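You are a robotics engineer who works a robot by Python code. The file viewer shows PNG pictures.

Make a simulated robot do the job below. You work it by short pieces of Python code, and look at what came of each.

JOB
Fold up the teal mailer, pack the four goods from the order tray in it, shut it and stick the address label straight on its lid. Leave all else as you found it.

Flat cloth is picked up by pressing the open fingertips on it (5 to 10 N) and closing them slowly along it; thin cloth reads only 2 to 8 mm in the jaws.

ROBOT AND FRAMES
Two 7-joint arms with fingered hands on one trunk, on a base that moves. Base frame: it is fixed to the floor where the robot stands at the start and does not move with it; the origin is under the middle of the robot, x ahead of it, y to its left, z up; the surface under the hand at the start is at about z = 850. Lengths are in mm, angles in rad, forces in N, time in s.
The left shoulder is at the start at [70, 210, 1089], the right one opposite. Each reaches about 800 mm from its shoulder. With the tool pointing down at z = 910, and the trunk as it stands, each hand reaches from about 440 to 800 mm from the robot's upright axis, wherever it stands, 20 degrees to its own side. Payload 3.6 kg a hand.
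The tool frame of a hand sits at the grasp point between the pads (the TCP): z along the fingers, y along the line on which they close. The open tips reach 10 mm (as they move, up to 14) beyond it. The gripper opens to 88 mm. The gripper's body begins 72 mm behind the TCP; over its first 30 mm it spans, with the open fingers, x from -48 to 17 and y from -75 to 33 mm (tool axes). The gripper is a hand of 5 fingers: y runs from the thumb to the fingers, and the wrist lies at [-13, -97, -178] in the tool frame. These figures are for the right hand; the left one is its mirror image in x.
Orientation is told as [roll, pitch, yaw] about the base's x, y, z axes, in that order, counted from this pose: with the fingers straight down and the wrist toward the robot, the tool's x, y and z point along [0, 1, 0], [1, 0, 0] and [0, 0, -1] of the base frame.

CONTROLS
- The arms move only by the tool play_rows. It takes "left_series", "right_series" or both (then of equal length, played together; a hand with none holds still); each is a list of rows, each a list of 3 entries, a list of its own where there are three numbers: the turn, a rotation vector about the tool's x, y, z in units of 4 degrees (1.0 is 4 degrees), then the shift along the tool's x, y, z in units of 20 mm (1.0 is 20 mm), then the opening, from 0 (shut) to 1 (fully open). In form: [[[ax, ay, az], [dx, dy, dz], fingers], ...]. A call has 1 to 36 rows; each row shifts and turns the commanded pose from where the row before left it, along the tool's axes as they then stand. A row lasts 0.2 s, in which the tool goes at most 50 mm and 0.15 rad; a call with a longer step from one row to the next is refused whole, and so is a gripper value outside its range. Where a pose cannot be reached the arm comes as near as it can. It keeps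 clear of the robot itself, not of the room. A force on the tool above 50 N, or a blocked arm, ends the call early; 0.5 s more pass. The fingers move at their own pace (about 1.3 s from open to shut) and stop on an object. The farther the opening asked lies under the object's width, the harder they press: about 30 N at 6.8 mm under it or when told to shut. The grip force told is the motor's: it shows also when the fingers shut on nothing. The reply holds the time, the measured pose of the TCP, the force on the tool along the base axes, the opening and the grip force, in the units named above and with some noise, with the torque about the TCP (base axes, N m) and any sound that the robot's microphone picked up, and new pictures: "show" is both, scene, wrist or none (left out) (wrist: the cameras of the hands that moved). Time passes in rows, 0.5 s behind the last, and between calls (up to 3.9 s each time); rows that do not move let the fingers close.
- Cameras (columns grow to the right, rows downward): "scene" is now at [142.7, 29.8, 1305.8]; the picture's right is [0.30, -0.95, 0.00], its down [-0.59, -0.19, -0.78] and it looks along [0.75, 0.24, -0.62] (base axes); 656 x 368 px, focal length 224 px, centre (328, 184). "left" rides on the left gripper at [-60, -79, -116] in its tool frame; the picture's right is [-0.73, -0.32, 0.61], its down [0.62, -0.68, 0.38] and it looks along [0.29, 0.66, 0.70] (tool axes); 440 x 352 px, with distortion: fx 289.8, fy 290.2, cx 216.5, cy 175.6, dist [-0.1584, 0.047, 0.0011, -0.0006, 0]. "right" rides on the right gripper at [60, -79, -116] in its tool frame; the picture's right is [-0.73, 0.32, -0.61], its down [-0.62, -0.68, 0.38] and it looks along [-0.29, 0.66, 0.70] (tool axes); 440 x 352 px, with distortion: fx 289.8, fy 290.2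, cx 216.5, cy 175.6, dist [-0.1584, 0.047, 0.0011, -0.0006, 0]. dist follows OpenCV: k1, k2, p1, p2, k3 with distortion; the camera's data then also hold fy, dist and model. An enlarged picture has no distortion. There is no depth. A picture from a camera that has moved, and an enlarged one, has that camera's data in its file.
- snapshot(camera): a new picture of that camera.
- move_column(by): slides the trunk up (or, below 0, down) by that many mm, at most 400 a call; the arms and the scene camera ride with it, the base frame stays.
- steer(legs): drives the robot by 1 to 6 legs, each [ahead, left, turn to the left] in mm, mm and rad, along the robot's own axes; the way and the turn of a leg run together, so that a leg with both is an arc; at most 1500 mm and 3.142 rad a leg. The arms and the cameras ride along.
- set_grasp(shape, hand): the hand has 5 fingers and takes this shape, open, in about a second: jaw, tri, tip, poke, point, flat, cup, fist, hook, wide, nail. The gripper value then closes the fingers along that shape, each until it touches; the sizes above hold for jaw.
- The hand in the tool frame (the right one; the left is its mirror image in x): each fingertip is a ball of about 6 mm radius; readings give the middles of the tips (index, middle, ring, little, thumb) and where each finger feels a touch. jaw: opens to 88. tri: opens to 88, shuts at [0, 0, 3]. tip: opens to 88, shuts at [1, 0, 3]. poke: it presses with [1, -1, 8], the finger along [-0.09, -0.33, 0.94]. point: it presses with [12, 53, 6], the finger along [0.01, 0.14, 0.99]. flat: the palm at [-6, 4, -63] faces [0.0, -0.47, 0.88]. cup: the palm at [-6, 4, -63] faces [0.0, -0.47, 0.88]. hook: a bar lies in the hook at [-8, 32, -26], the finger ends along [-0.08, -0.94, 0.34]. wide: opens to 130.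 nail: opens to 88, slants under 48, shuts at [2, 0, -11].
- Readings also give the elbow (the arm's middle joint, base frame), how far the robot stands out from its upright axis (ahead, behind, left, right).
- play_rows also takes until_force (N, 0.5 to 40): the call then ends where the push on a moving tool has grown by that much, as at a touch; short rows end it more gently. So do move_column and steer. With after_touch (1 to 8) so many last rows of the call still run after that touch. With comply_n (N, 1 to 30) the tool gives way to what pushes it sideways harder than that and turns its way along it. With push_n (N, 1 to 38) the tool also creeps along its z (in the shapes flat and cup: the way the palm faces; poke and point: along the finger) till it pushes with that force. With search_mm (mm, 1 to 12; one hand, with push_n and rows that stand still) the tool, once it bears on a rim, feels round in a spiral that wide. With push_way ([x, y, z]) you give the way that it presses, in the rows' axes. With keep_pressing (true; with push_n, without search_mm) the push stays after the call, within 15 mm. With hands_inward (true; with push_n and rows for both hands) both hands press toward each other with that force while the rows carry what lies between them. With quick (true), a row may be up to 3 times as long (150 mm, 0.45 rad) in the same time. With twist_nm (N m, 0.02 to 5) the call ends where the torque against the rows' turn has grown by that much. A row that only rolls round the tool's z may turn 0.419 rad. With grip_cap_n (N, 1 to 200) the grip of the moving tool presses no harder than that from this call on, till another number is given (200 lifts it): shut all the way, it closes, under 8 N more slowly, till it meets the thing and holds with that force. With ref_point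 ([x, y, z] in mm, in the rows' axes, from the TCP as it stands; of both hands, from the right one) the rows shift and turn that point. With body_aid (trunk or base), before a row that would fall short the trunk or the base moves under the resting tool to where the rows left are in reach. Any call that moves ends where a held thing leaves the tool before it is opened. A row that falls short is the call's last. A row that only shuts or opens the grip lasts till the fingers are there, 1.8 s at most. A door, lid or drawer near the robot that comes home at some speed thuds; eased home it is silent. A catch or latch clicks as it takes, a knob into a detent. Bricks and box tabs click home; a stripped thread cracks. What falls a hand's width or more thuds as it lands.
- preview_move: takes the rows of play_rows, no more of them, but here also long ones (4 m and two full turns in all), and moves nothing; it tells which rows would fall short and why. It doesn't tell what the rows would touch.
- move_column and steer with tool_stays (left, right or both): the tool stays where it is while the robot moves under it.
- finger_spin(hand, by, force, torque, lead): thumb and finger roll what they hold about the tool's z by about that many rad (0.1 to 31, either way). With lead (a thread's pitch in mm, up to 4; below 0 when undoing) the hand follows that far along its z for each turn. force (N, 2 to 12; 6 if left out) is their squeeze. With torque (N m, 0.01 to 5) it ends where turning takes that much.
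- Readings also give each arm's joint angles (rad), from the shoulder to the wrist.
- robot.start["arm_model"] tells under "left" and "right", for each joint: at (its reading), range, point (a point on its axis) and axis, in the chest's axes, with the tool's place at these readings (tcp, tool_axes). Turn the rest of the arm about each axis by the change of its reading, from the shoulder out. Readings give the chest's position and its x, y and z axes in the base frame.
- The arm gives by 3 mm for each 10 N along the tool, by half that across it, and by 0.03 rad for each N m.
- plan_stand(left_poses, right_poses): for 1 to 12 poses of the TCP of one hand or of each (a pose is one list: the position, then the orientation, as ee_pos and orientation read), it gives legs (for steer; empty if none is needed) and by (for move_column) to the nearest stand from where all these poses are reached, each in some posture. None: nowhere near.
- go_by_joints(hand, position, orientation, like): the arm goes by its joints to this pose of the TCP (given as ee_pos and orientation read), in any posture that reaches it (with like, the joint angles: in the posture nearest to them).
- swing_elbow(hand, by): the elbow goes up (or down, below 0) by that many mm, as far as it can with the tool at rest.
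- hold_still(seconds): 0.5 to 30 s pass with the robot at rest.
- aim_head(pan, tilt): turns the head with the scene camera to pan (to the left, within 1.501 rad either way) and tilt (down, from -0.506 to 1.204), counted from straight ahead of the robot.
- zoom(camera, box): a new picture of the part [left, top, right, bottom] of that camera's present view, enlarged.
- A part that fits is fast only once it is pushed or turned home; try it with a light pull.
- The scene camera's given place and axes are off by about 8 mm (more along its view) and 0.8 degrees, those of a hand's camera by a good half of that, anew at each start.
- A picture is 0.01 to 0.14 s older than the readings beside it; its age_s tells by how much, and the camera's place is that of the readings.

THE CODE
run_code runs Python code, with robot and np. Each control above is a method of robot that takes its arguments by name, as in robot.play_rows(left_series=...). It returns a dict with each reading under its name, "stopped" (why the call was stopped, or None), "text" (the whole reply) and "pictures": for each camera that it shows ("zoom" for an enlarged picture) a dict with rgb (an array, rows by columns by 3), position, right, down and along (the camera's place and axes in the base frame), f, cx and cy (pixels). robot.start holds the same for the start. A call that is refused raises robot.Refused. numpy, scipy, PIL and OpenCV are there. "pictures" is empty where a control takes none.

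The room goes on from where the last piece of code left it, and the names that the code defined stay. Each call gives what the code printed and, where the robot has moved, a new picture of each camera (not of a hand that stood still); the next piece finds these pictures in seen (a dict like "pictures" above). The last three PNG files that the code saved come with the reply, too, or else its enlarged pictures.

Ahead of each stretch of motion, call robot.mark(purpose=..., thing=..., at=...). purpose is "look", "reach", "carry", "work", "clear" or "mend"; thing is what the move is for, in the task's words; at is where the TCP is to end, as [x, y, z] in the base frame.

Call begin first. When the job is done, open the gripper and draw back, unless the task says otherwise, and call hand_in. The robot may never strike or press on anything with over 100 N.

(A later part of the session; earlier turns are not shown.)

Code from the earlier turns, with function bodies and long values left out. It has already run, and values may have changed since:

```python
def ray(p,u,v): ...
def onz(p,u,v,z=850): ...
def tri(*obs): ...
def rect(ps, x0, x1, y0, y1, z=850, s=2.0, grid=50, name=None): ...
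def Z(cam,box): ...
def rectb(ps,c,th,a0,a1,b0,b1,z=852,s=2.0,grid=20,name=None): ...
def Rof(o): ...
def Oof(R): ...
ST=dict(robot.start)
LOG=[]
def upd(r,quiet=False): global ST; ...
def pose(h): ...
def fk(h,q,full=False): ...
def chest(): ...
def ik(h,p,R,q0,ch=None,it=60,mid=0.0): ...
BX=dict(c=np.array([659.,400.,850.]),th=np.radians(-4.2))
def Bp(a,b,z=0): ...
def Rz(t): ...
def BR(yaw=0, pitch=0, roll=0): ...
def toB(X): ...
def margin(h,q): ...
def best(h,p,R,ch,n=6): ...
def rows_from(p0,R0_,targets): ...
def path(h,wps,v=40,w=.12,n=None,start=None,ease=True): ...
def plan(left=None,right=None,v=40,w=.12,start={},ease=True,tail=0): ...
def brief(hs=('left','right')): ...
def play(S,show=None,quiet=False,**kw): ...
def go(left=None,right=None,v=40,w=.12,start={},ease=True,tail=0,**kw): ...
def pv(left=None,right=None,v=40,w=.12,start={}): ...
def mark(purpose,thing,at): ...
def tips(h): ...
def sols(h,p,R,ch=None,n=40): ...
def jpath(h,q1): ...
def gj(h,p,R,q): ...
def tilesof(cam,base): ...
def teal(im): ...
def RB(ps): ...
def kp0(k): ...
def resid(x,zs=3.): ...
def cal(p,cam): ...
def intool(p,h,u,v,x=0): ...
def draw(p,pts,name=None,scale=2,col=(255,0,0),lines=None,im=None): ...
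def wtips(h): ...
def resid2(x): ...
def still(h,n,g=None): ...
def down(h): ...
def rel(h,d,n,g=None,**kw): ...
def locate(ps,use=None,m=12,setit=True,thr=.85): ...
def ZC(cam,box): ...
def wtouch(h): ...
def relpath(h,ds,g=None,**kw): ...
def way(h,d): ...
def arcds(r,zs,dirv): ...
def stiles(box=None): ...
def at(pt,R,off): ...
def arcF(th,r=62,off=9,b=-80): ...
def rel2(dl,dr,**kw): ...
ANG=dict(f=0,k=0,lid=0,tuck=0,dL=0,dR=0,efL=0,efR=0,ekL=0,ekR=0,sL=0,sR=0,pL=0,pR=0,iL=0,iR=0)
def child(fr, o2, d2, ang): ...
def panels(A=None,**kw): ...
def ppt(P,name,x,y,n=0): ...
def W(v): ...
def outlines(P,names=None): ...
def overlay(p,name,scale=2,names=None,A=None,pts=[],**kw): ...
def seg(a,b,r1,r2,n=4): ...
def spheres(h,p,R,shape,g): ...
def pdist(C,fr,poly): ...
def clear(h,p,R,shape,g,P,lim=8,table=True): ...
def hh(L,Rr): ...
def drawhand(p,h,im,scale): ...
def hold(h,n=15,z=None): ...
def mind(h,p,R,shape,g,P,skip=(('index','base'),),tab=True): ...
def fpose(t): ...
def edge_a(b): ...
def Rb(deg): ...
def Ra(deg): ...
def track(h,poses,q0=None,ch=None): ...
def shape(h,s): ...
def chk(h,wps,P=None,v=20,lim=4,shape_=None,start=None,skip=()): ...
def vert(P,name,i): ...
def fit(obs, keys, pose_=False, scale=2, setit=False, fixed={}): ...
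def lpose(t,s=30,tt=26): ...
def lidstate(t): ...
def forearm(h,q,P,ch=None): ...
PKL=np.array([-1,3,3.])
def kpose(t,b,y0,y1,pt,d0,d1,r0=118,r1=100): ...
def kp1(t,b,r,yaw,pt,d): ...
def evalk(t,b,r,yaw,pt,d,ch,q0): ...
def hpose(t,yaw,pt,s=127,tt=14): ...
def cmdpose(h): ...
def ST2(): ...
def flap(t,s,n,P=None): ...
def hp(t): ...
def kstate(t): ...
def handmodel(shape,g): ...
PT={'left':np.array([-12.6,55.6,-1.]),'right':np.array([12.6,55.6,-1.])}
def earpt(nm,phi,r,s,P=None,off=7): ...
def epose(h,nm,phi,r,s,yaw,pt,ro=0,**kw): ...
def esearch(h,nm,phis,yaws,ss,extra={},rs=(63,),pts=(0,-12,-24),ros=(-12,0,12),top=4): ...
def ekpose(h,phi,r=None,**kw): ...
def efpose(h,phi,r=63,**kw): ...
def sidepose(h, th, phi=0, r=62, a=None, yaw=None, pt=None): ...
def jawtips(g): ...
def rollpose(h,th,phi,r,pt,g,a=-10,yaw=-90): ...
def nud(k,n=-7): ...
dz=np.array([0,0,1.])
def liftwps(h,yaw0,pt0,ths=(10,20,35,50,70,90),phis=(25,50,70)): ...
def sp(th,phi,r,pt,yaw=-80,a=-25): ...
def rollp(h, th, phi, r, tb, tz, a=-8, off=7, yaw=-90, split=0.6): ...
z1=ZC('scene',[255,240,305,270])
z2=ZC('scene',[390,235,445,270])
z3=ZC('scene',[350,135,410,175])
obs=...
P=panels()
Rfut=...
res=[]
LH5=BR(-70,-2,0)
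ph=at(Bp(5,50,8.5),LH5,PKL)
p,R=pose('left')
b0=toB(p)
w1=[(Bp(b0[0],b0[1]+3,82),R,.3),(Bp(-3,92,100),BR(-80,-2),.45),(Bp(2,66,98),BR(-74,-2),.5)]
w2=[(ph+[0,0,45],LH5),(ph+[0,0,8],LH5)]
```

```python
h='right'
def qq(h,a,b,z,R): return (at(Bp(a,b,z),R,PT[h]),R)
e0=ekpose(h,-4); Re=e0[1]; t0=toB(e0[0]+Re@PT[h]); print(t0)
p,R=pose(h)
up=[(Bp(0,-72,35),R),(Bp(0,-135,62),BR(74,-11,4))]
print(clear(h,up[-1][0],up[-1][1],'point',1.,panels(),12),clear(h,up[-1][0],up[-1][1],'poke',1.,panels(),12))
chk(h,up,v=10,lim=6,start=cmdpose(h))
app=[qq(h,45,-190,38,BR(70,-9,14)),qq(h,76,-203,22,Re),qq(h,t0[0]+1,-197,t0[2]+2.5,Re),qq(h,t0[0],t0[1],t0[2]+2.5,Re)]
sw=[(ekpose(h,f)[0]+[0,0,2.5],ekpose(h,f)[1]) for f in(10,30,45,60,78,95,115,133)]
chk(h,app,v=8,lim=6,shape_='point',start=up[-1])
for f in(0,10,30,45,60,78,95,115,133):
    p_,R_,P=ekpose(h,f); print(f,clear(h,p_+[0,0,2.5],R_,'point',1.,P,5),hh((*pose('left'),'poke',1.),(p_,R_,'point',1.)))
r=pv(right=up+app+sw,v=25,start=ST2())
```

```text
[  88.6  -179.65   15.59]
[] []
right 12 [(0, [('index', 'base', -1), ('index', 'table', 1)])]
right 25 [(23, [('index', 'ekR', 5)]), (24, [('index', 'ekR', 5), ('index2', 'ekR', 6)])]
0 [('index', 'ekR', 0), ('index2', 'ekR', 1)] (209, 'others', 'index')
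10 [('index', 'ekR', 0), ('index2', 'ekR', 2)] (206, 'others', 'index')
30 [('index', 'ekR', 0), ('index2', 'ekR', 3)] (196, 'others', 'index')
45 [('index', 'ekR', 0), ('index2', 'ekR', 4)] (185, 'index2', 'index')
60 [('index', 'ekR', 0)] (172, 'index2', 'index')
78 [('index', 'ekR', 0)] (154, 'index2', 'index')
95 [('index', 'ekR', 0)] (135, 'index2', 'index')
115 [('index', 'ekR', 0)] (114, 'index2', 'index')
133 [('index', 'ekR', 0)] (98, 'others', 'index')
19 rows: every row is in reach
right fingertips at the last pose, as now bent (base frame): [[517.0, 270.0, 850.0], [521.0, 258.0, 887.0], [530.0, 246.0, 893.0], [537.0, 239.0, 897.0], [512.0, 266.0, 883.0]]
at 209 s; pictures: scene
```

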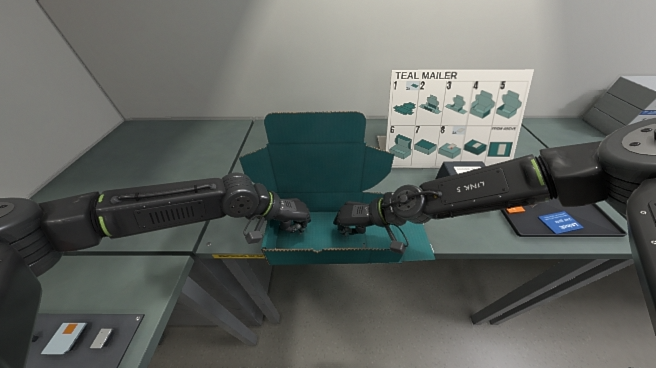

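```python
mark('reach','back right ear of the teal mailer',app[-1][0])
r=go(right=up,v=30,start=ST2())
shape('right','point')
r=go(right=app,v=24)
print([toB(x).round(1) for x in wtips('right')][0],t0); brief(['left'])
pr=cal(robot.snapshot(camera='right')['pictures']['right'],'right'); overlay(pr,'b.png')
```

```text
t 212.0 stopped: None {'left_still pressing with': 22, 'left_touch': [[-4.5, -0.5, 6.5], None, None, None, None], "right joints allow a turn about the tool's z of": [0.175, -5.76]}
r B [  -1.2 -134.    60.6] rpy [  4.3 -10.8  73.8] F [-0.3  0.2 -0.2] w 0.0 g 0.0 mar [1.   1.21 0.14 0.59 2.44 1.08 1.07] {}
right point None [[11.9, 52.4, 0.9], [-7.3, -6.1, -44.0], [-21.1, -8.9, -48.6], [-30.5, -8.9, -51.1], [15.9, 27.2, -23.1]] 0.0
t 216.1 stopped: None {'left_still pressing with': 22, 'left_touch': [[-3.3, 1.4, 8.2], None, None, None, None], "right joints allow a turn about the tool's z of": [0.698, -0.349]}
r B [  80.9 -238.1    5.3] rpy [19.  -7.9 68.4] F [-0.9 -0.3  0.4] w 0.0 g 0.1 mar [1.41 1.16 0.44 1.12 2.53 0.43 1.18] {}
[  87.4 -189.2   14. ] [  88.6  -179.65   15.59]
l B [ 5.5 50.8 11.7] rpy [  0.1  -2.6 -70.3] F [-1.7  1.6 23. ] w 0.0 g 0.0 mar [1.59 1.25 0.82 0.59 1.41 0.78 2.82] {'left_touch': [[-3.3, 1.4, 8.2], None, None, None, None]}
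at 216 s; pictures: scene, right, b.png
```

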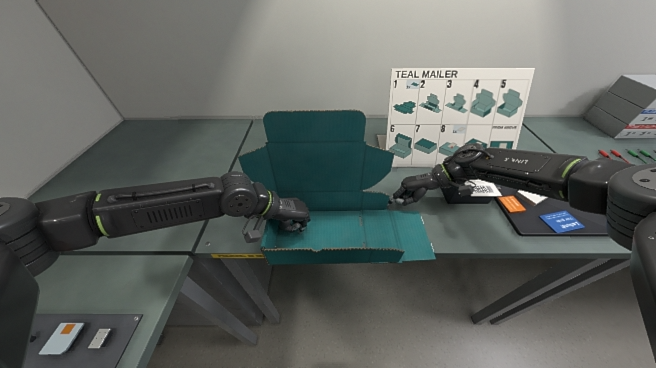

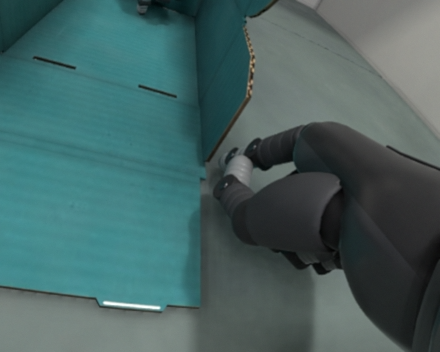

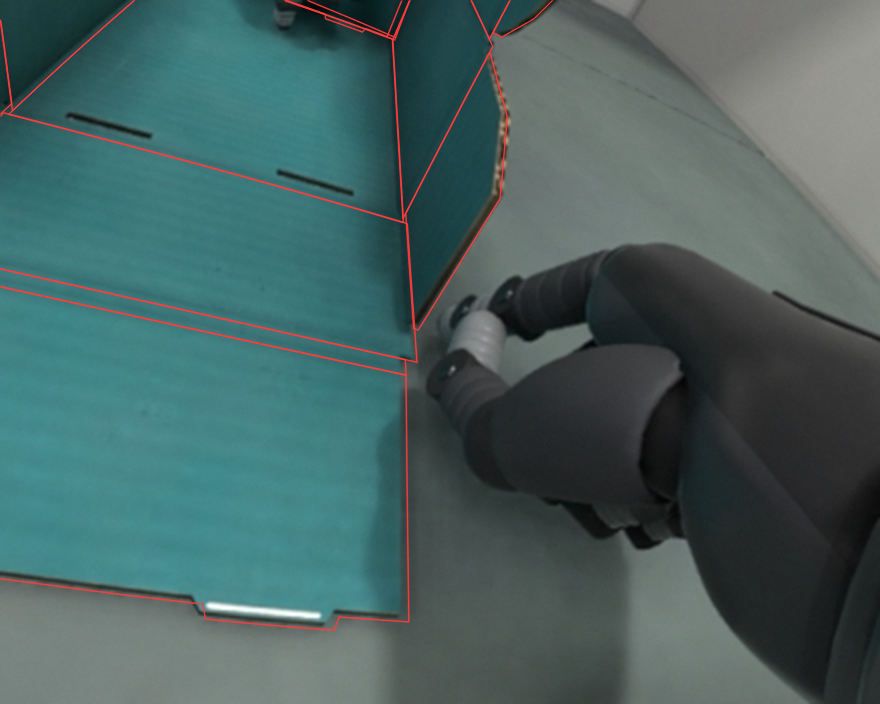

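```python
print(ST['right_fingertips'],toB(app[-1][0]),toB(pose('right')[0]),toB(cmdpose('right')[0]))
print([ (l.get('time_s'),l['left_fingertips'][0]) for l in LOG if l.get('left_shape')=='point'][-12:])
```

```text
[[11.9, 48.7, 2.0], [-7.9, -6.1, -48.0], [-21.2, -7.7, -52.1], [-30.8, -7.8, -56.8], [15.8, 26.1, -22.8]] [  78.98 -234.39    5.36] [  80.89 -238.14    5.3 ] [  80.89 -238.14    5.3 ]
[(147.5, [-11.9, 51.4, -0.4]), (148.6, [-11.9, 51.4, -0.4]), (149.5, [-11.9, 51.4, -0.4]), (153.1, [-12.1, 52.7, 0.7]), (155.6, [-12.2, 52.6, 0.0]), (157.8, [-11.1, 52.2, 0.5]), (160.4, [-11.1, 52.2, 0.5]), (163.1, [-11.3, 52.6, -0.5]), (167.0, [-10.8, 51.8, 0.5]), (169.8, [-10.4, 53.1, 0.4]), (172.1, [-10.4, 53.1, 0.4]), (174.7, [-10.4, 53.1, 0.4])]
at 216 s; pictures: none, as the robot has not moved
```

```python
PT['right']=np.array([11.9,51.5,.8]); PT['left']=np.array([-11.2,52.3,.3])
r=robot.snapshot(camera='scene'); print([k for k in r.keys()][:12])
if 'right_ee_pos' in r: upd(r); brief(['right'])
e0=ekpose(h,-4)
sw=[(ekpose(h,f)[0]+[0,0,1],ekpose(h,f)[1]) for f in(-4,10,30,45,60,78,95,115,133)]
print([toB(w[0]).round(0) for w in sw[:2]])
```

```text
['stopped', 'text', 'taken', 'pictures']
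[array([  80., -231.,    6.]), array([  64., -231.,    6.])]
at 216 s; pictures: none, as the robot has not moved
```

```python
def ekw(f,**kw): x=ekpose(h,f,**kw); return (x[0]+[0,0,1],x[1])
def efw(f,**kw): x=efpose(h,f,**kw); return (x[0]+[0,0,1],x[1])
sw=[ekw(f) for f in(-4,10,30,45,60,78,95,115,130)]
mark('work','back right ear of the teal mailer',sw[-1][0])
r=go(right=sw,v=14,w=.08); print(toB(wtips('right')[0]).round(1),wtouch('right'),earpt('ekR',130,63,15)); brief(['left'])
r=go(right=[ekw(f) for f in(115,98,80)],v=18,w=.08); print(wtouch('right'))
pz=ZC('scene',[330,185,440,270]); overlay(pz,'a.png',ekR=90)
pr=cal(robot.snapshot(camera='right')['pictures']['right'],'right'); overlay(pr,'b.png',ekR=90)
```

```text
t 219.3 stopped: None {'left_still pressing with': 22, 'left_touch': [[-4.5, -2.2, 7.2], None, None, None, None], 'right_touch': [[8.8, 55.9, 5.0], None, None, None, None], "right joints allow a turn about the tool's z of": [2.269, -5.061]}
r B [   9.  -124.7    4.1] rpy [  0.  -18.1  58.1] F [-0.5 -1.5  0.6] w 80.8 g 0.1 mar [1.23 1.26 0.2  0.51 2.4  1.28 1.09] {'right_touch': [[8.8, 55.9, 5.0], None, None, None, None]}
[ 24.6 -77.5  19.9] [array([ 30.4, -73.6,  16.7]), None, None, None, None] [ 24.37 -79.67  18.86]
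l B [ 8.5 48.2 11.2] rpy [  0.2  -2.6 -70.3] F [ 4.1 -3.3 20.5] w 0.0 g 0.1 mar [1.59 1.24 0.82 0.6  1.41 0.78 2.83] {'left_touch': [[-4.5, -2.2, 7.2], None, None, None, None]}
t 221.0 stopped: None {'left_still pressing with': 22, 'left_touch': [[-5.6, -3.0, 6.8], None, None, None, None], "right joints allow a turn about the tool's z of": [2.793, -6.283]}
r B [   5.  -182.4    5.6] rpy [  4.7 -17.4  62. ] F [-0.6 -0.3  0. ] w 0.0 g 0.1 mar [1.31 1.45 0.34 0.61 2.37 1.18 1.17] {}
[]
at 221 s; pictures: scene, right, left, a.png, b.png
```

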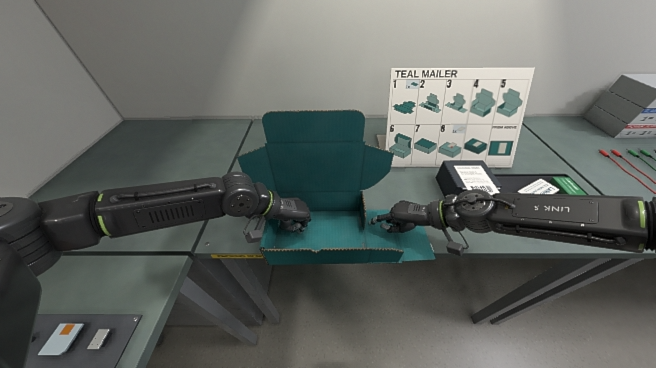

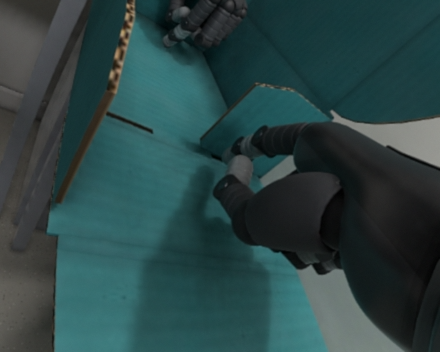

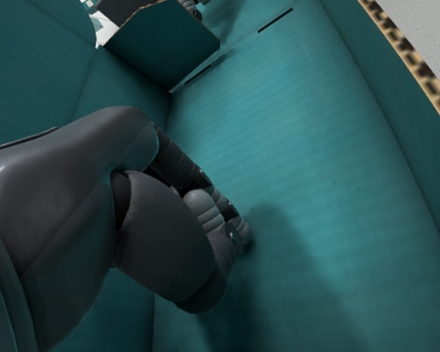

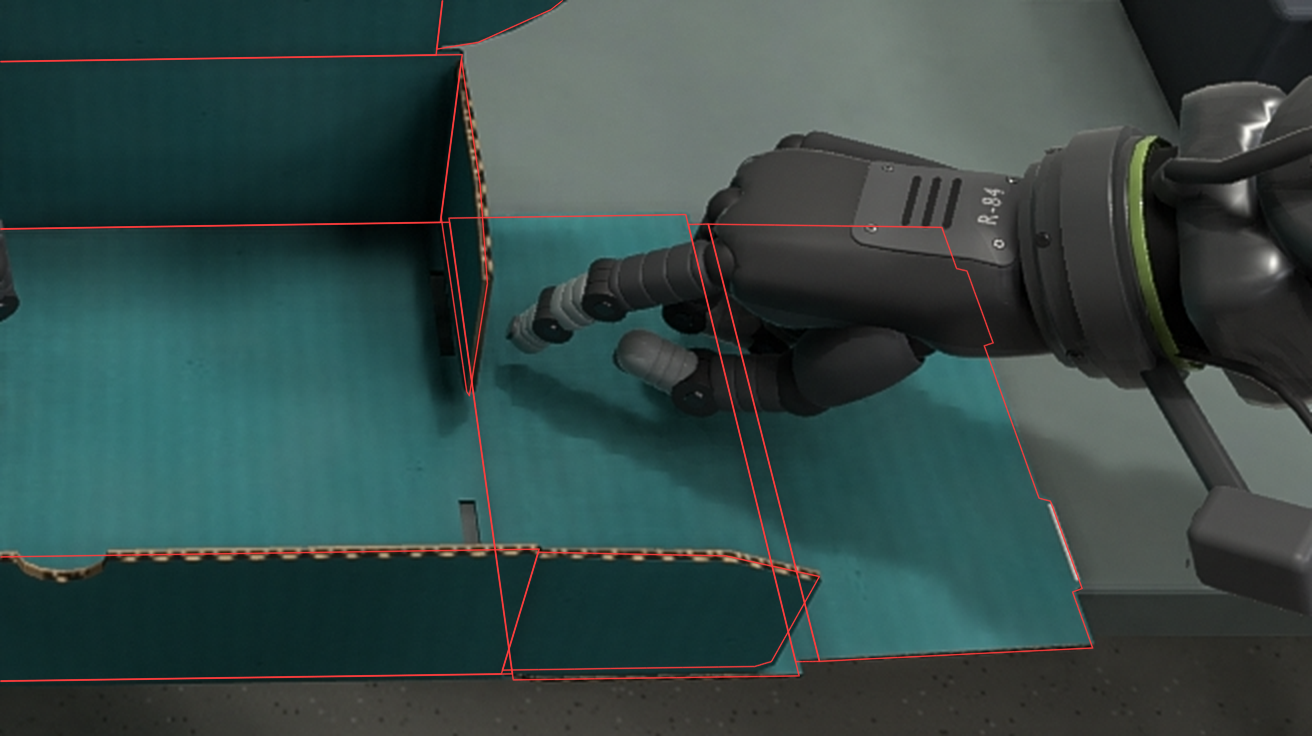

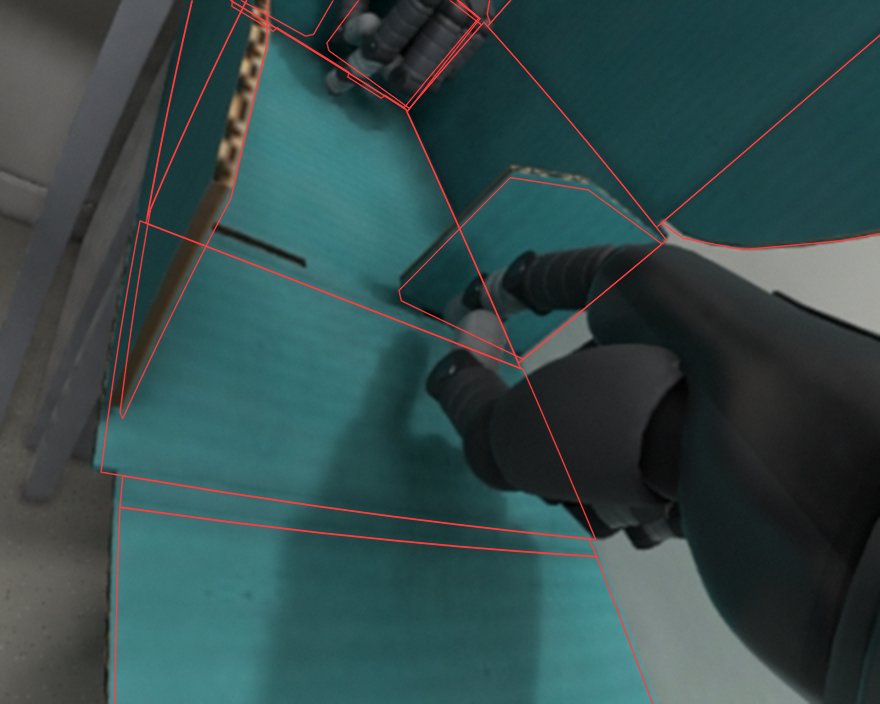

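```python
ANG.update(ekR=90)
e0=efpose(h,-6); Re=e0[1]; t0=toB(e0[0]+Re@PT[h]); print(t0)
app=[qq(h,-25,-185,22,BR(54,-19,2)),qq(h,-66,-204,20,BR(45,-21,0)),qq(h,t0[0]-1,-198,t0[2]+1,Re),qq(h,t0[0],t0[1],t0[2]+1,Re)]
sw=[efw(f) for f in(10,30,45,60,78,95,115,135)]
chk(h,app,v=8,lim=6)
for f in(0,10,30,45,60,78,95,115,135):
    p_,R_,P=efpose(h,f); print(f,clear(h,p_+[0,0,1],R_,'point',1.,P,6))
r=pv(right=app+sw,v=16,w=.08)
```

```text
[ -90.58 -176.72   15.51]
right 23 [(20, [('index', 'efR', 6)]), (21, [('index', 'efR', 5)]), (22, [('index', 'efR', 5)])]
0 [('index', 'efR', -2), ('index2', 'efR', 4)]
10 [('index', 'efR', -2), ('index2', 'efR', 4)]
30 [('index', 'efR', -3), ('index2', 'efR', 5)]
45 [('index', 'efR', -3), ('index2', 'efR', 5)]
60 [('index', 'efR', -3), ('index2', 'efR', 5)]
78 [('index', 'efR', -3), ('index2', 'efR', 5)]
95 [('index', 'efR', -3), ('index2', 'efR', 5)]
115 [('index', 'efR', -2), ('index2', 'efR', 5)]
135 [('index', 'efR', -2), ('index2', 'efR', 4), ('others', 'ekR', 2)]
23 rows: every row is in reach
right fingertips at the last pose, as now bent (base frame): [[488.0, 330.0, 870.0], [488.0, 255.0, 892.0], [500.0, 248.0, 895.0], [509.0, 244.0, 899.0], [476.0, 299.0, 881.0]]
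at 221 s; pictures: scene
```

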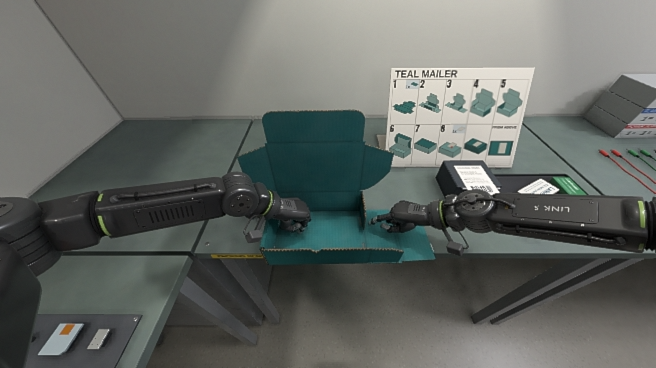

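```python
mark('reach','front right ear of the teal mailer',app[-1][0])
r=go(right=app,v=22,w=.09); print(toB(wtips('right')[0]).round(1))
mark('work','front right ear of the teal mailer',sw[-1][0])
r=go(right=sw,v=14,w=.08); print(toB(wtips('right')[0]).round(1),wtouch('right'),earpt('efR',135,63,15)); brief(['left'])
r=go(right=[efw(f) for f in(115,98,78)],v=18,w=.08); print(wtouch('right'))
pz=ZC('scene',[330,185,440,270]); overlay(pz,'a.png',efR=90)
pr=cal(robot.snapshot(camera='right')['pictures']['right'],'right'); overlay(pr,'b.png',efR=90)
```

```text
t 223.5 stopped: None {'left_still pressing with': 22, 'left_touch': [[-6.7, -8.4, 4.3], None, None, None, None], "right joints allow a turn about the tool's z of": [0.175, -0.349]}
r B [-121.  -217.5   -2.1] rpy [ -0.2 -21.7  40.2] F [ 0.2 -0.7  0. ] w 0.0 g 0.0 mar [1.34 1.06 0.06 0.05 2.34 1.01 1.42] {}
[ -92.8 -176.8   16.8]
t 227.6 stopped: None {'left_still pressing with': 22, 'left_touch': [[-5.1, -3.7, 7.1], None, None, None, None], 'right_touch': [[16.3, 56.9, 3.9], None, None, None, None], "right joints allow a turn about the tool's z of": [2.618, -4.712]}
r B [ -27.5 -124.     1.6] rpy [  2.3 -22.   74.7] F [0.5 0.1 0. ] w 80.5 g 0.0 mar [1.41 1.37 0.39 0.58 2.62 1.16 1.56] {'right_touch': [[16.3, 56.9, 3.9], None, None, None, None]}
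[-25.9 -74.   21.6] [array([-29.2, -67.6,  19.9]), None, None, None, None] [-27.61 -75.2   18.65]
l B [ 3.6 52.2  9.9] rpy [ -0.1  -2.3 -70.3] F [-6.3  9.1 23.7] w 0.0 g 0.1 mar [1.6  1.25 0.83 0.6  1.41 0.76 2.82] {'left_touch': [[-5.1, -3.7, 7.1], None, None, None, None]}
t 229.4 stopped: None {'left_still pressing with': 22, 'left_touch': [[-3.7, 1.4, 9.2], None, None, None, None], "right joints allow a turn about the tool's z of": [2.094, -4.887]}
r B [ -36.  -180.2    2.1] rpy [  2.6 -20.2  55.7] F [-0.6  0.6  0.3] w 80.5 g 0.0 mar [1.33 1.39 0.27 0.4  2.64 1.39 1.51] {}
[]
at 229 s; pictures: scene, right, left, a.png, b.png
```

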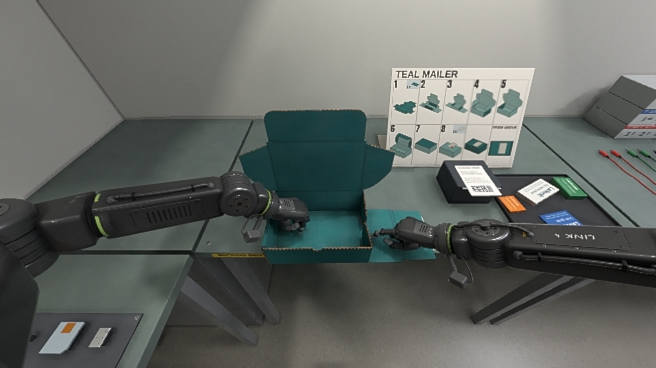

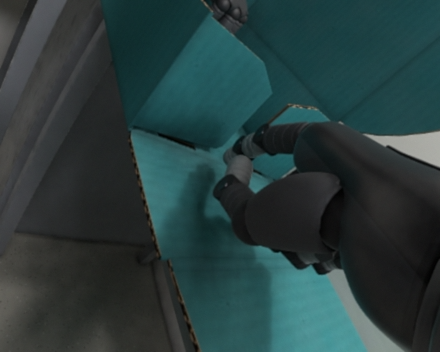

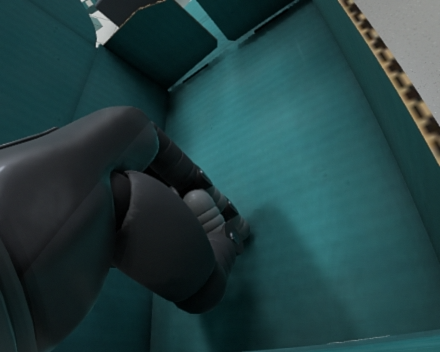

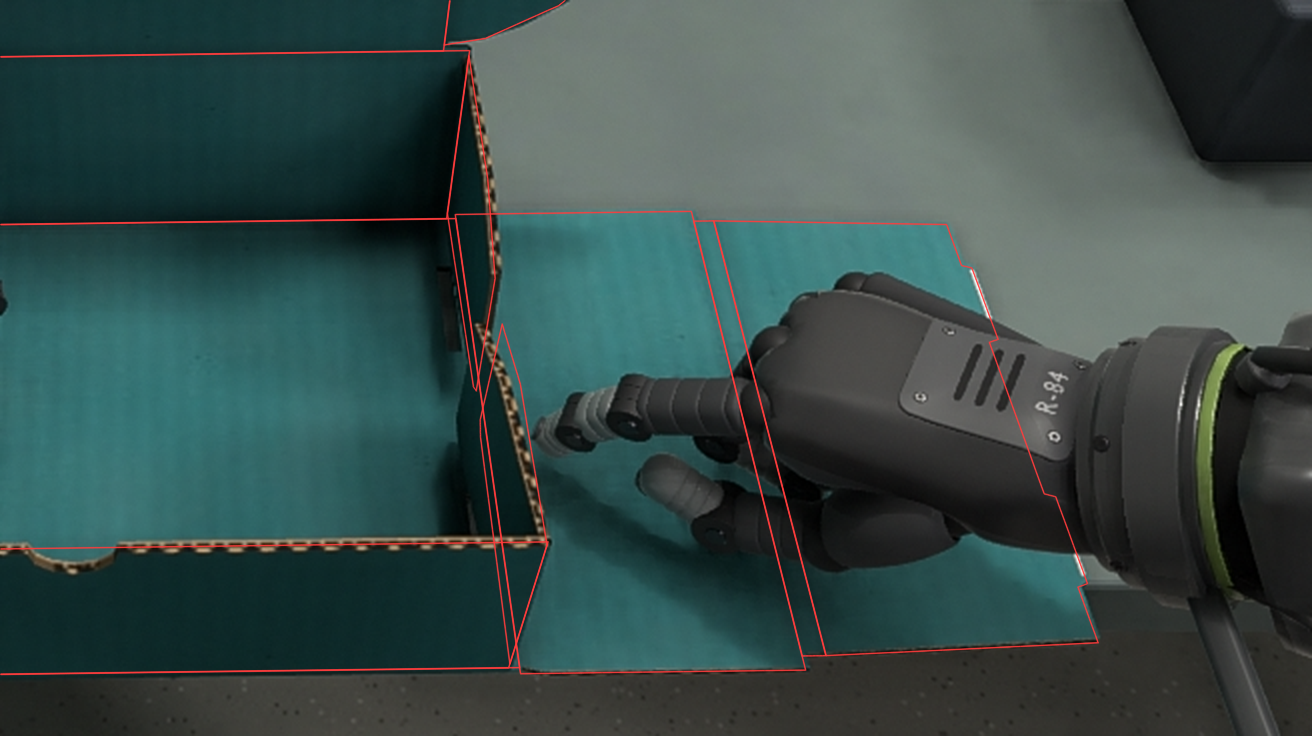

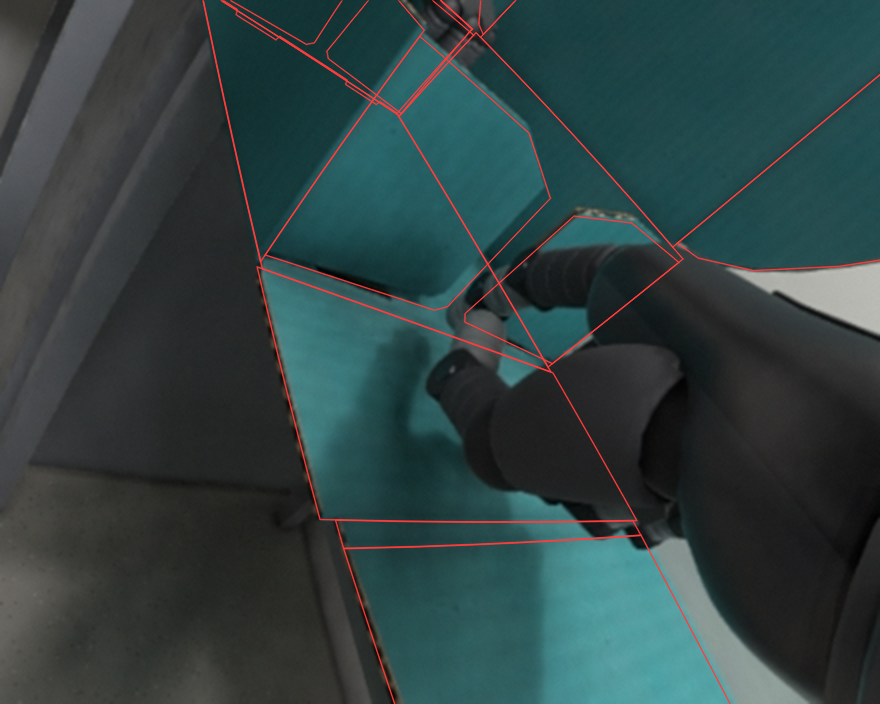

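```python
ANG.update(efR=97,f=88)
print(toB(onz(pz,1095/2,588/2,850)).round(1),edge_a(-263))
for yaw,pt in[(-42,-28),(-50,-26),(-60,-24),(-70,-24)]:
    p0,Ra_,P=sidepose(h,0,a=-85,yaw=yaw,pt=pt); p1,Rb_,P=sidepose(h,0,a=-63.5,yaw=yaw,pt=pt)
    pre=[(Bp(-55,-205,45),BR(-yaw,-22),.8),(p0+dz*25,Ra_,.55),(p0-dz*4.5,Ra_,.55),(p1-dz*4.5,Rb_,.55)]
    print(yaw,pt,clear(h,p1-dz*4.5,Rb_,'nail',.55,panels(),7)); r=pv(right=pre+liftwps(h,yaw,pt),v=20,w=.1)
```

```text
[ -54.8 -281.8    0. ] -52.103826953384896
-42 -28 [('thumb', 'iR', 4), ('thumb', 'table', 4)]
25 rows: every row is in reach
right fingertips at the last pose, as now bent (base frame): [[500.0, 428.0, 969.0], [505.0, 359.0, 1004.0], [517.0, 353.0, 1007.0], [526.0, 350.0, 1012.0], [490.0, 399.0, 986.0]]
-50 -26 [('thumb', 'iR', 3), ('thumb', 'table', 4), ('thumb2', 'iR', 6), ('index', 'iR', 6)]
24 rows: every row is in reach
right fingertips at the last pose, as now bent (base frame): [[500.0, 428.0, 969.0], [505.0, 359.0, 1003.0], [517.0, 353.0, 1007.0], [527.0, 350.0, 1012.0], [490.0, 399.0, 986.0]]
-60 -24 [('thumb', 'iR', 3), ('thumb', 'table', 4), ('thumb2', 'iR', 5), ('index', 'iR', 4), ('index', 'table', 7)]
24 rows: every row is in reach
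right fingertips at the last pose, as now bent (base frame): [[500.0, 428.0, 969.0], [505.0, 359.0, 1004.0], [517.0, 353.0, 1007.0], [527.0, 350.0, 1012.0], [490.0, 399.0, 986.0]]
-70 -24 [('thumb', 'iR', 3), ('thumb', 'table', 4), ('thumb2', 'iR', 5), ('index', 'iR', 4), ('index', 'table', 7)]
24 rows: every row is in reach
right fingertips at the last pose, as now bent (base frame): [[500.0, 428.0, 968.0], [505.0, 358.0, 1003.0], [517.0, 353.0, 1007.0], [527.0, 350.0, 1012.0], [490.0, 399.0, 986.0]]
at 229 s; pictures: scene
```

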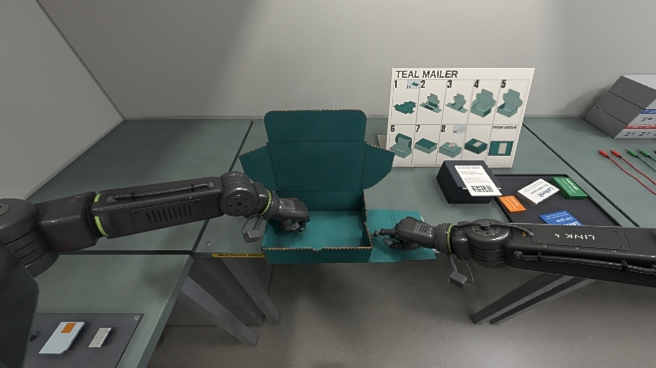

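```python
yaw,pt=-60,-25
p0,Ra_,P=sidepose(h,0,a=-86,yaw=yaw,pt=pt); p1,Rb_,P=sidepose(h,0,a=-64,yaw=yaw,pt=pt)
mark('reach','right side wall of the teal mailer',p1)
r=go(right=[(Bp(-60,-218,36),BR(59,-24),1.)],v=28)
shape('right','nail')
wps=[(p0+dz*20,Ra_,.55),(p0-dz*4,Ra_,.55)]
chk(h,wps,v=6,lim=5)
r=go(right=wps,v=14)
print([toB(x).round(1) for x in wtips('right')])
pr=cal(robot.snapshot(camera='right')['pictures']['right'],'right'); overlay(pr,'b.png',pts=[Bp(-54.8,b,0) for b in(-200,-240,-263,-281)])
```

```text
t 230.8 stopped: None {'left_still pressing with': 22, 'left_touch': [[-4.5, 0.9, 9.5], None, None, None, None], "right joints allow a turn about the tool's z of": [1.047, -4.363]}
r B [ -57.5 -220.2   34.6] rpy [  0.3 -23.9  58.5] F [ 0.3 -0.9  1.4] w 80.5 g 0.0 mar [1.09 1.17 0.09 0.32 2.55 1.27 1.53] {}
right nail None [[0.2, 48.8, 2.4], [-6.9, -3.1, -41.3], [-20.8, -5.9, -47.2], [-30.6, -7.3, -53.1], [1.4, -45.6, 1.8]] 81.9
right 10 []
t 234.1 stopped: None {'left_still pressing with': 22, 'left_touch': [[-3.9, 1.2, 8.2], None, None, None, None], "right joints allow a turn about the tool's z of": [0.175, -4.363]}
r B [ -71.  -234.7   -6.6] rpy [  0.1 -25.1  60.1] F [ 0.7  0.2 -0.2] w 48.7 g 0.1 mar [1.48 1.14 0.38 0.41 2.8  1.19 1.91] {}
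[array([ -59.4, -215.1,   15.7]), array([ -74.7, -255.6,   28.7]), array([ -65.5, -267.1,   33.6]), array([ -59. , -274.2,   37. ]), array([ -88.2, -263.6,  -10.1])]
at 234 s; pictures: scene, right, b.png
```

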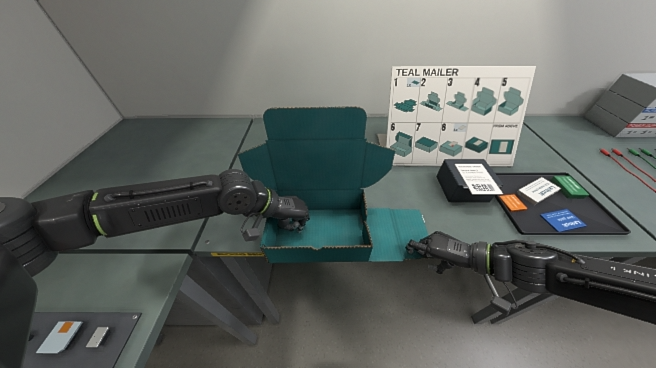

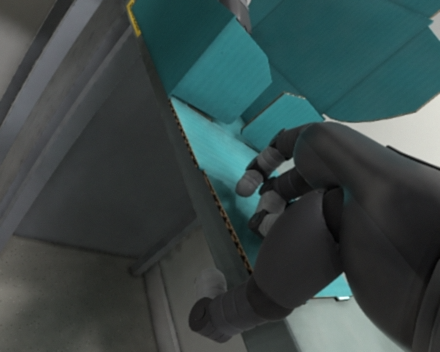

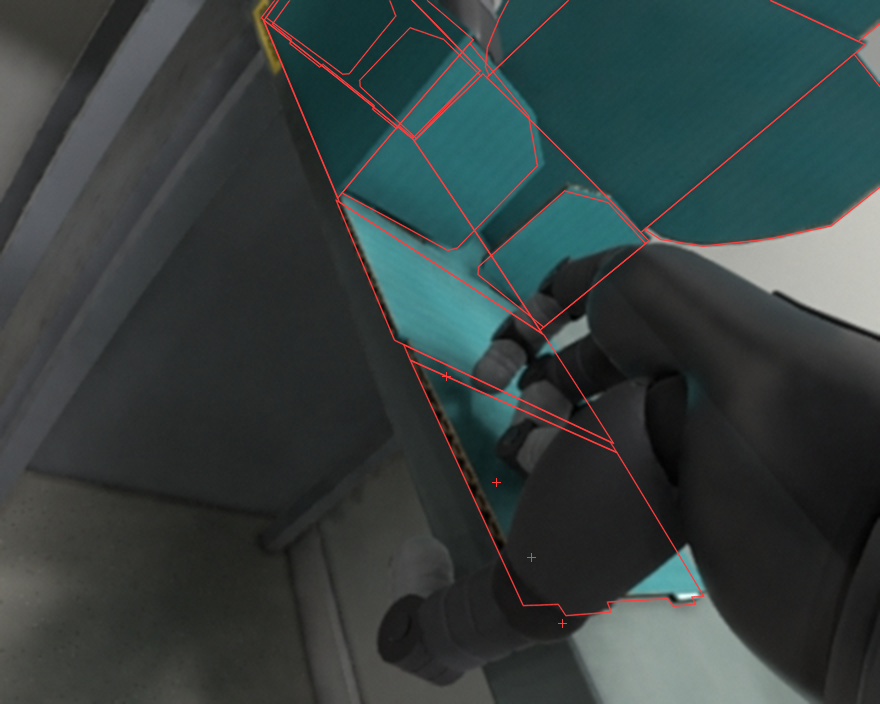

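```python
mark('work','right side wall of the teal mailer',sidepose(h,90,70)[0])
L=liftwps(h,-60,-25,ths=(6,12,20,35),phis=())
L[0]=(L[0][0]+W([-2,0,0])-W([0,0,0]),)+L[0][1:]
p,R=pose(h)
wps=[(p+W([10,0,-2])-W([0,0,0]),R,.55),(p+W([24,0,-2])-W([0,0,0]),R,.55)]+L
r=go(right=wps,v=12)
print([toB(x).round(1) for x in wtips('right')],wtouch('right')); brief(['left'])
for phi,r_,pt_ in [(70,62,-12),(90,60,-10),(100,58,-7),(108,58,-6)]:
    p_,R_,P=sidepose(h,90,phi,r=r_,pt=pt_); print(phi,hh((*pose('left'),'poke',1.),(p_,R_,'nail',.55)))
```

```text
t 236.7 stopped: None {'left_still pressing with': 22, 'left_touch': [[-3.7, 1.7, 8.7], None, None, None, None], 'right_touch': [None, None, None, None, [2.5, -26.4, -14.1]], "right joints allow a turn about the tool's z of": [0.175, -5.585]}
r B [ -37.5 -211.    76.8] rpy [ -0.5 -20.4  71.7] F [-1.1 -0.6 -0.7] w 48.0 g 0.1 mar [1.01 1.26 0.25 0.42 2.22 0.95 1.13] {'right_touch': [None, None, None, None, [2.5, -26.4, -14.1]]}
[array([ -29.6, -187.8,   97.1]), array([ -36.4, -229.3,  113.7]), array([ -25.1, -238.4,  119.2]), array([ -17.2, -243.8,  122.8]), array([ -48.7, -242.9,   76.1])] [None, None, None, None, array([ -49.3, -238.3,   80.8])]
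l B [ 5.4 54.  11.8] rpy [ -0.1  -2.5 -70.3] F [-2.9  7.3 22.4] w 0.0 g 0.0 mar [1.59 1.26 0.85 0.58 1.39 0.75 2.82] {'left_touch': [[-3.7, 1.7, 8.7], None, None, None, None]}
70 (37, 'index2', 'index')
90 (19, 'index2', 'index')
100 (10, 'index2', 'index')
108 (7, 'index2', 'index')
at 237 s; pictures: scene, right
```

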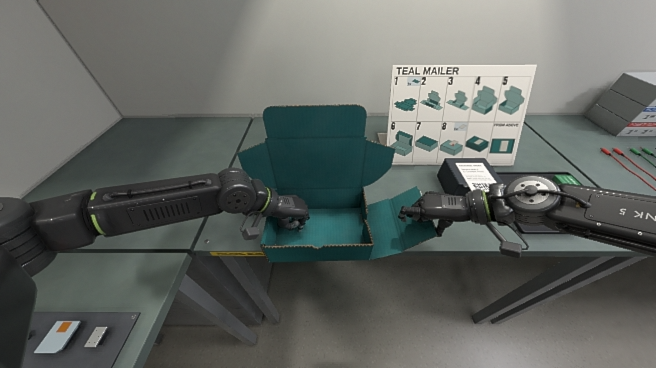

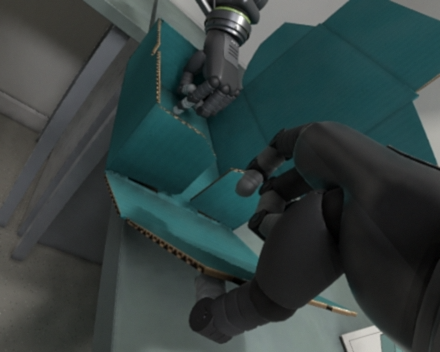

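```python
L=liftwps(h,-60,-25,ths=(50,70,90),phis=(25,50,70))+[sp(90,92,58,-10)]
bk=[sp(86,74,60,-12),sp(76,58,63,-15),sp(64,42,66,-19,-83,-20),sp(52,26,68,-24,-86,-15),sp(42,14,74,-28,-88,-12)]
r=pv(right=L+bk,v=22)
r=go(right=L,v=20); print(wtouch('right'))
pz=ZC('scene',[290,170,420,275]); overlay(pz,'a.png',sR=90,pR=55,iR=37)
mark('clear','right side wall of the teal mailer',bk[-1][0])
r=go(right=bk,v=28); print(wtouch('right')); brief(['left'])
pz=ZC('scene',[310,160,450,275]); overlay(pz,'c.png',sR=61,pR=30,iR=18)
pr=cal(robot.snapshot(camera='right')['pictures']['right'],'right'); overlay(pr,'b.png',sR=61,pR=30,iR=18,names=['sR','pR','iR'])
```

```text
22 rows: every row is in reach
right fingertips at the last pose, as now bent (base frame): [[503.0, 231.0, 994.0], [508.0, 188.0, 1004.0], [521.0, 181.0, 1009.0], [530.0, 177.0, 1013.0], [500.0, 177.0, 966.0]]
t 240.0 stopped: None {'left_still pressing with': 22, 'left_touch': [[-4.0, 3.1, 8.8], None, None, None, None], 'right_touch': [None, None, None, None, [-2.7, -25.8, -4.0]], "right joints allow a turn about the tool's z of": [0.175, -6.283]}
r B [-18.7 -23.   86.5] rpy [ 0.1 -9.6 80.2] F [ 1.5 -0.4  1.8] w 48.3 g 0.0 mar [0.94 0.93 0.25 0.52 2.11 1.22 0.56] {'right_touch': [None, None, None, None, [-2.7, -25.8, -4.0]]}
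[None, None, None, None, array([-20.5, -49.2,  86.1])]
t 242.3 stopped: None {'left_still pressing with': 22, 'left_touch': [[-4.2, 3.2, 9.0], None, None, None, None], 'right_touch': [[0.5, 26.9, -6.7], None, None, None, None], "right joints allow a turn about the tool's z of": [0.698, -1.222]}
r B [ -14.2 -197.5  117.5] rpy [  0.  -28.6  87.9] F [ 0.1 -0.3  1.1] w 48.3 g 0.0 mar [1.33 1.37 0.67 0.68 2.47 0.55 1.4 ] {'right_touch': [[0.5, 26.9, -6.7], None, None, None, None]}
[array([ -13.9, -177.1,  136.3]), None, None, None, None]
l B [ 4.9 52.1 12.3] rpy [  0.   -2.5 -70.2] F [-4.   6.9 21. ] w 0.0 g 0.1 mar [1.58 1.26 0.85 0.58 1.39 0.74 2.82] {'left_touch': [[-4.2, 3.2, 9.0], None, None, None, None]}
at 242 s; pictures: scene, right, a.png, c.png, b.png
```

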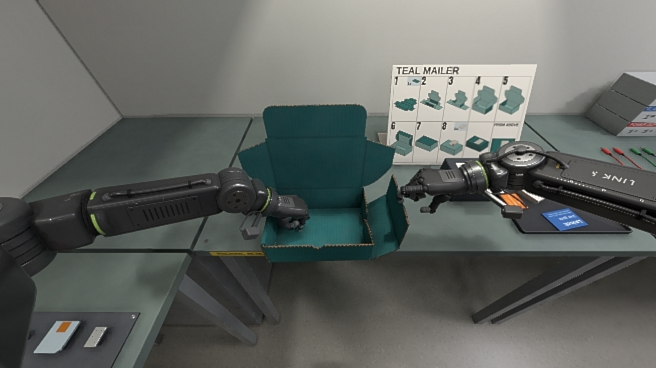

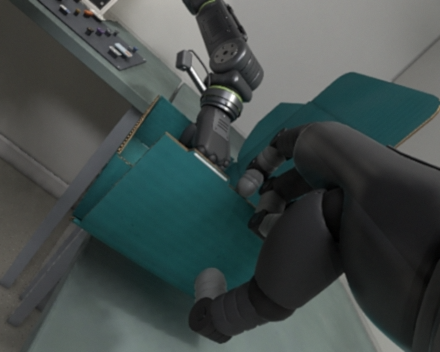

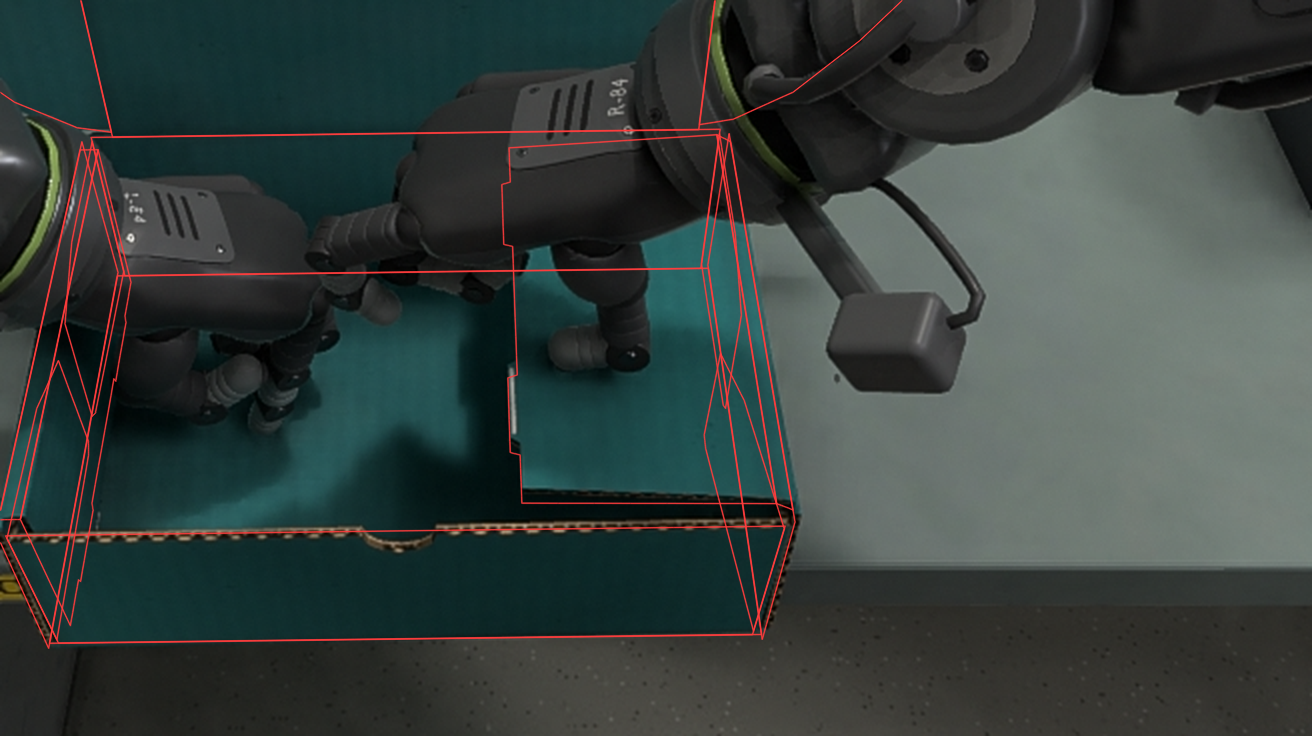

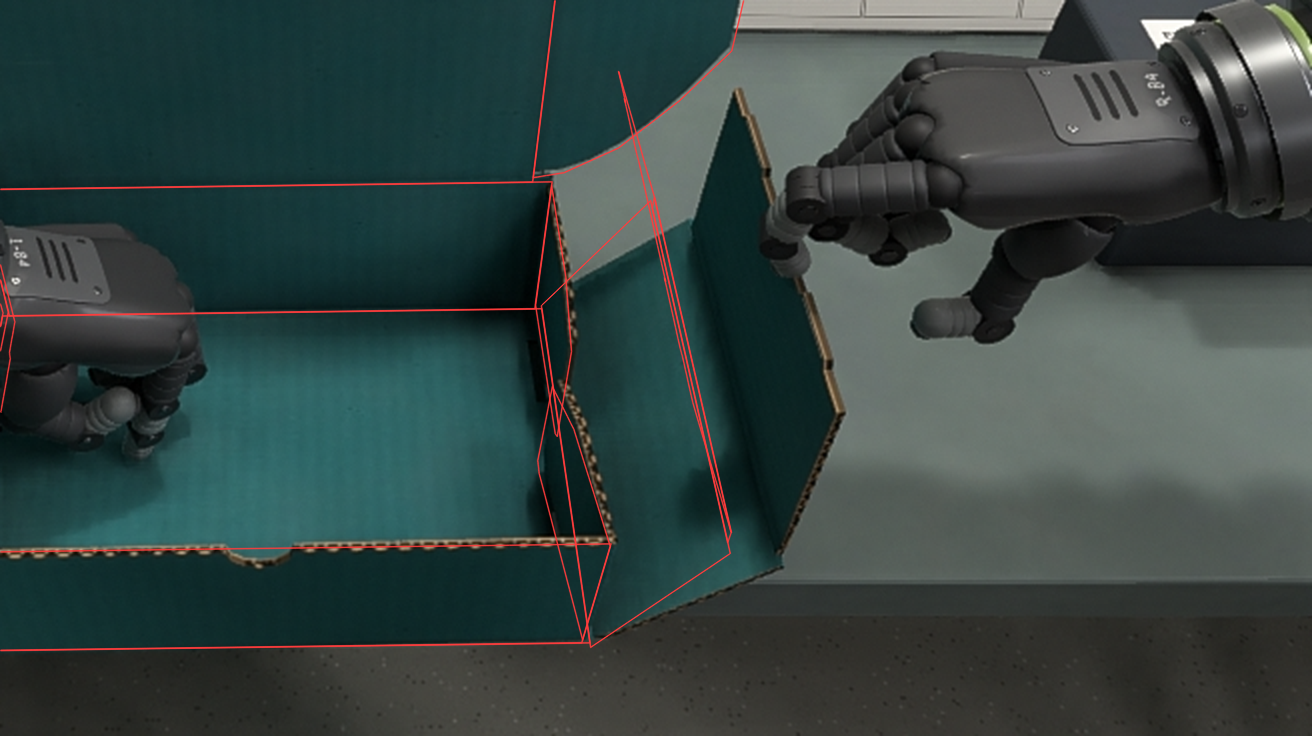

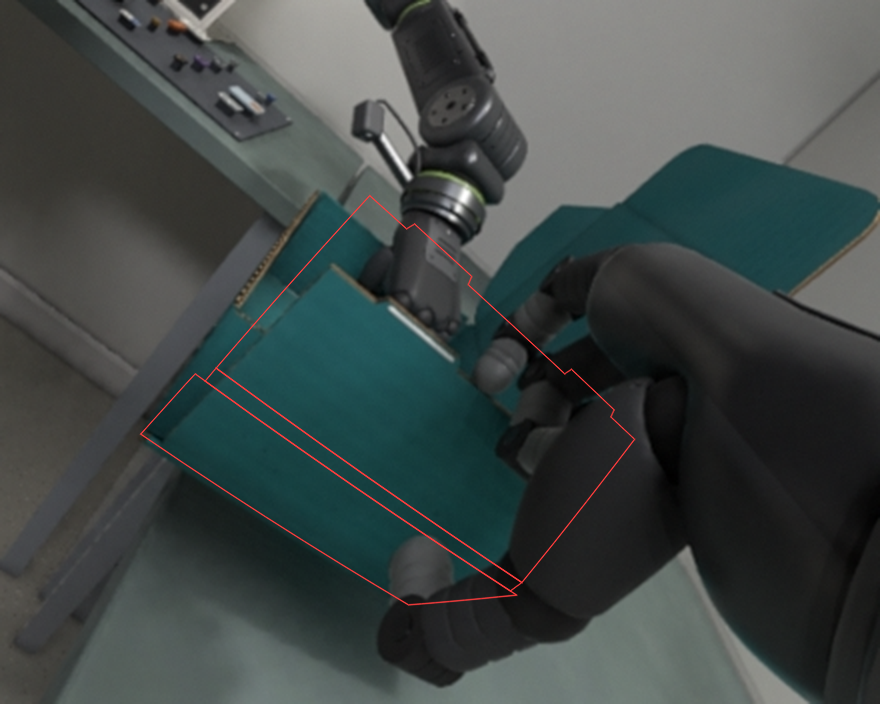

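```python
r=go(right=[(Bp(-13,-198,130),BR(88,-29)),(Bp(-9,-222,128),BR(90,-32))],v=16)
pz=ZC('scene',[310,160,450,275]); overlay(pz,'c.png',sR=55,pR=30,iR=18)
pr=cal(robot.snapshot(camera='right')['pictures']['right'],'right'); overlay(pr,'b.png',sR=55,pR=30,iR=18,names=['sR','pR','iR'])
```

```text
t 243.6 stopped: None {'left_still pressing with': 22, 'left_touch': [[-4.0, 2.7, 9.0], None, None, None, None], "right joints allow a turn about the tool's z of": [1.047, -0.698]}
r B [  -6.9 -220.1  126.7] rpy [  0.  -31.9  90. ] F [ 0.  -0.3 -0.1] w 48.3 g 0.1 mar [1.36 1.36 0.72 0.79 2.55 0.41 1.49] {}
at 244 s; pictures: scene, right, c.png, b.png
```

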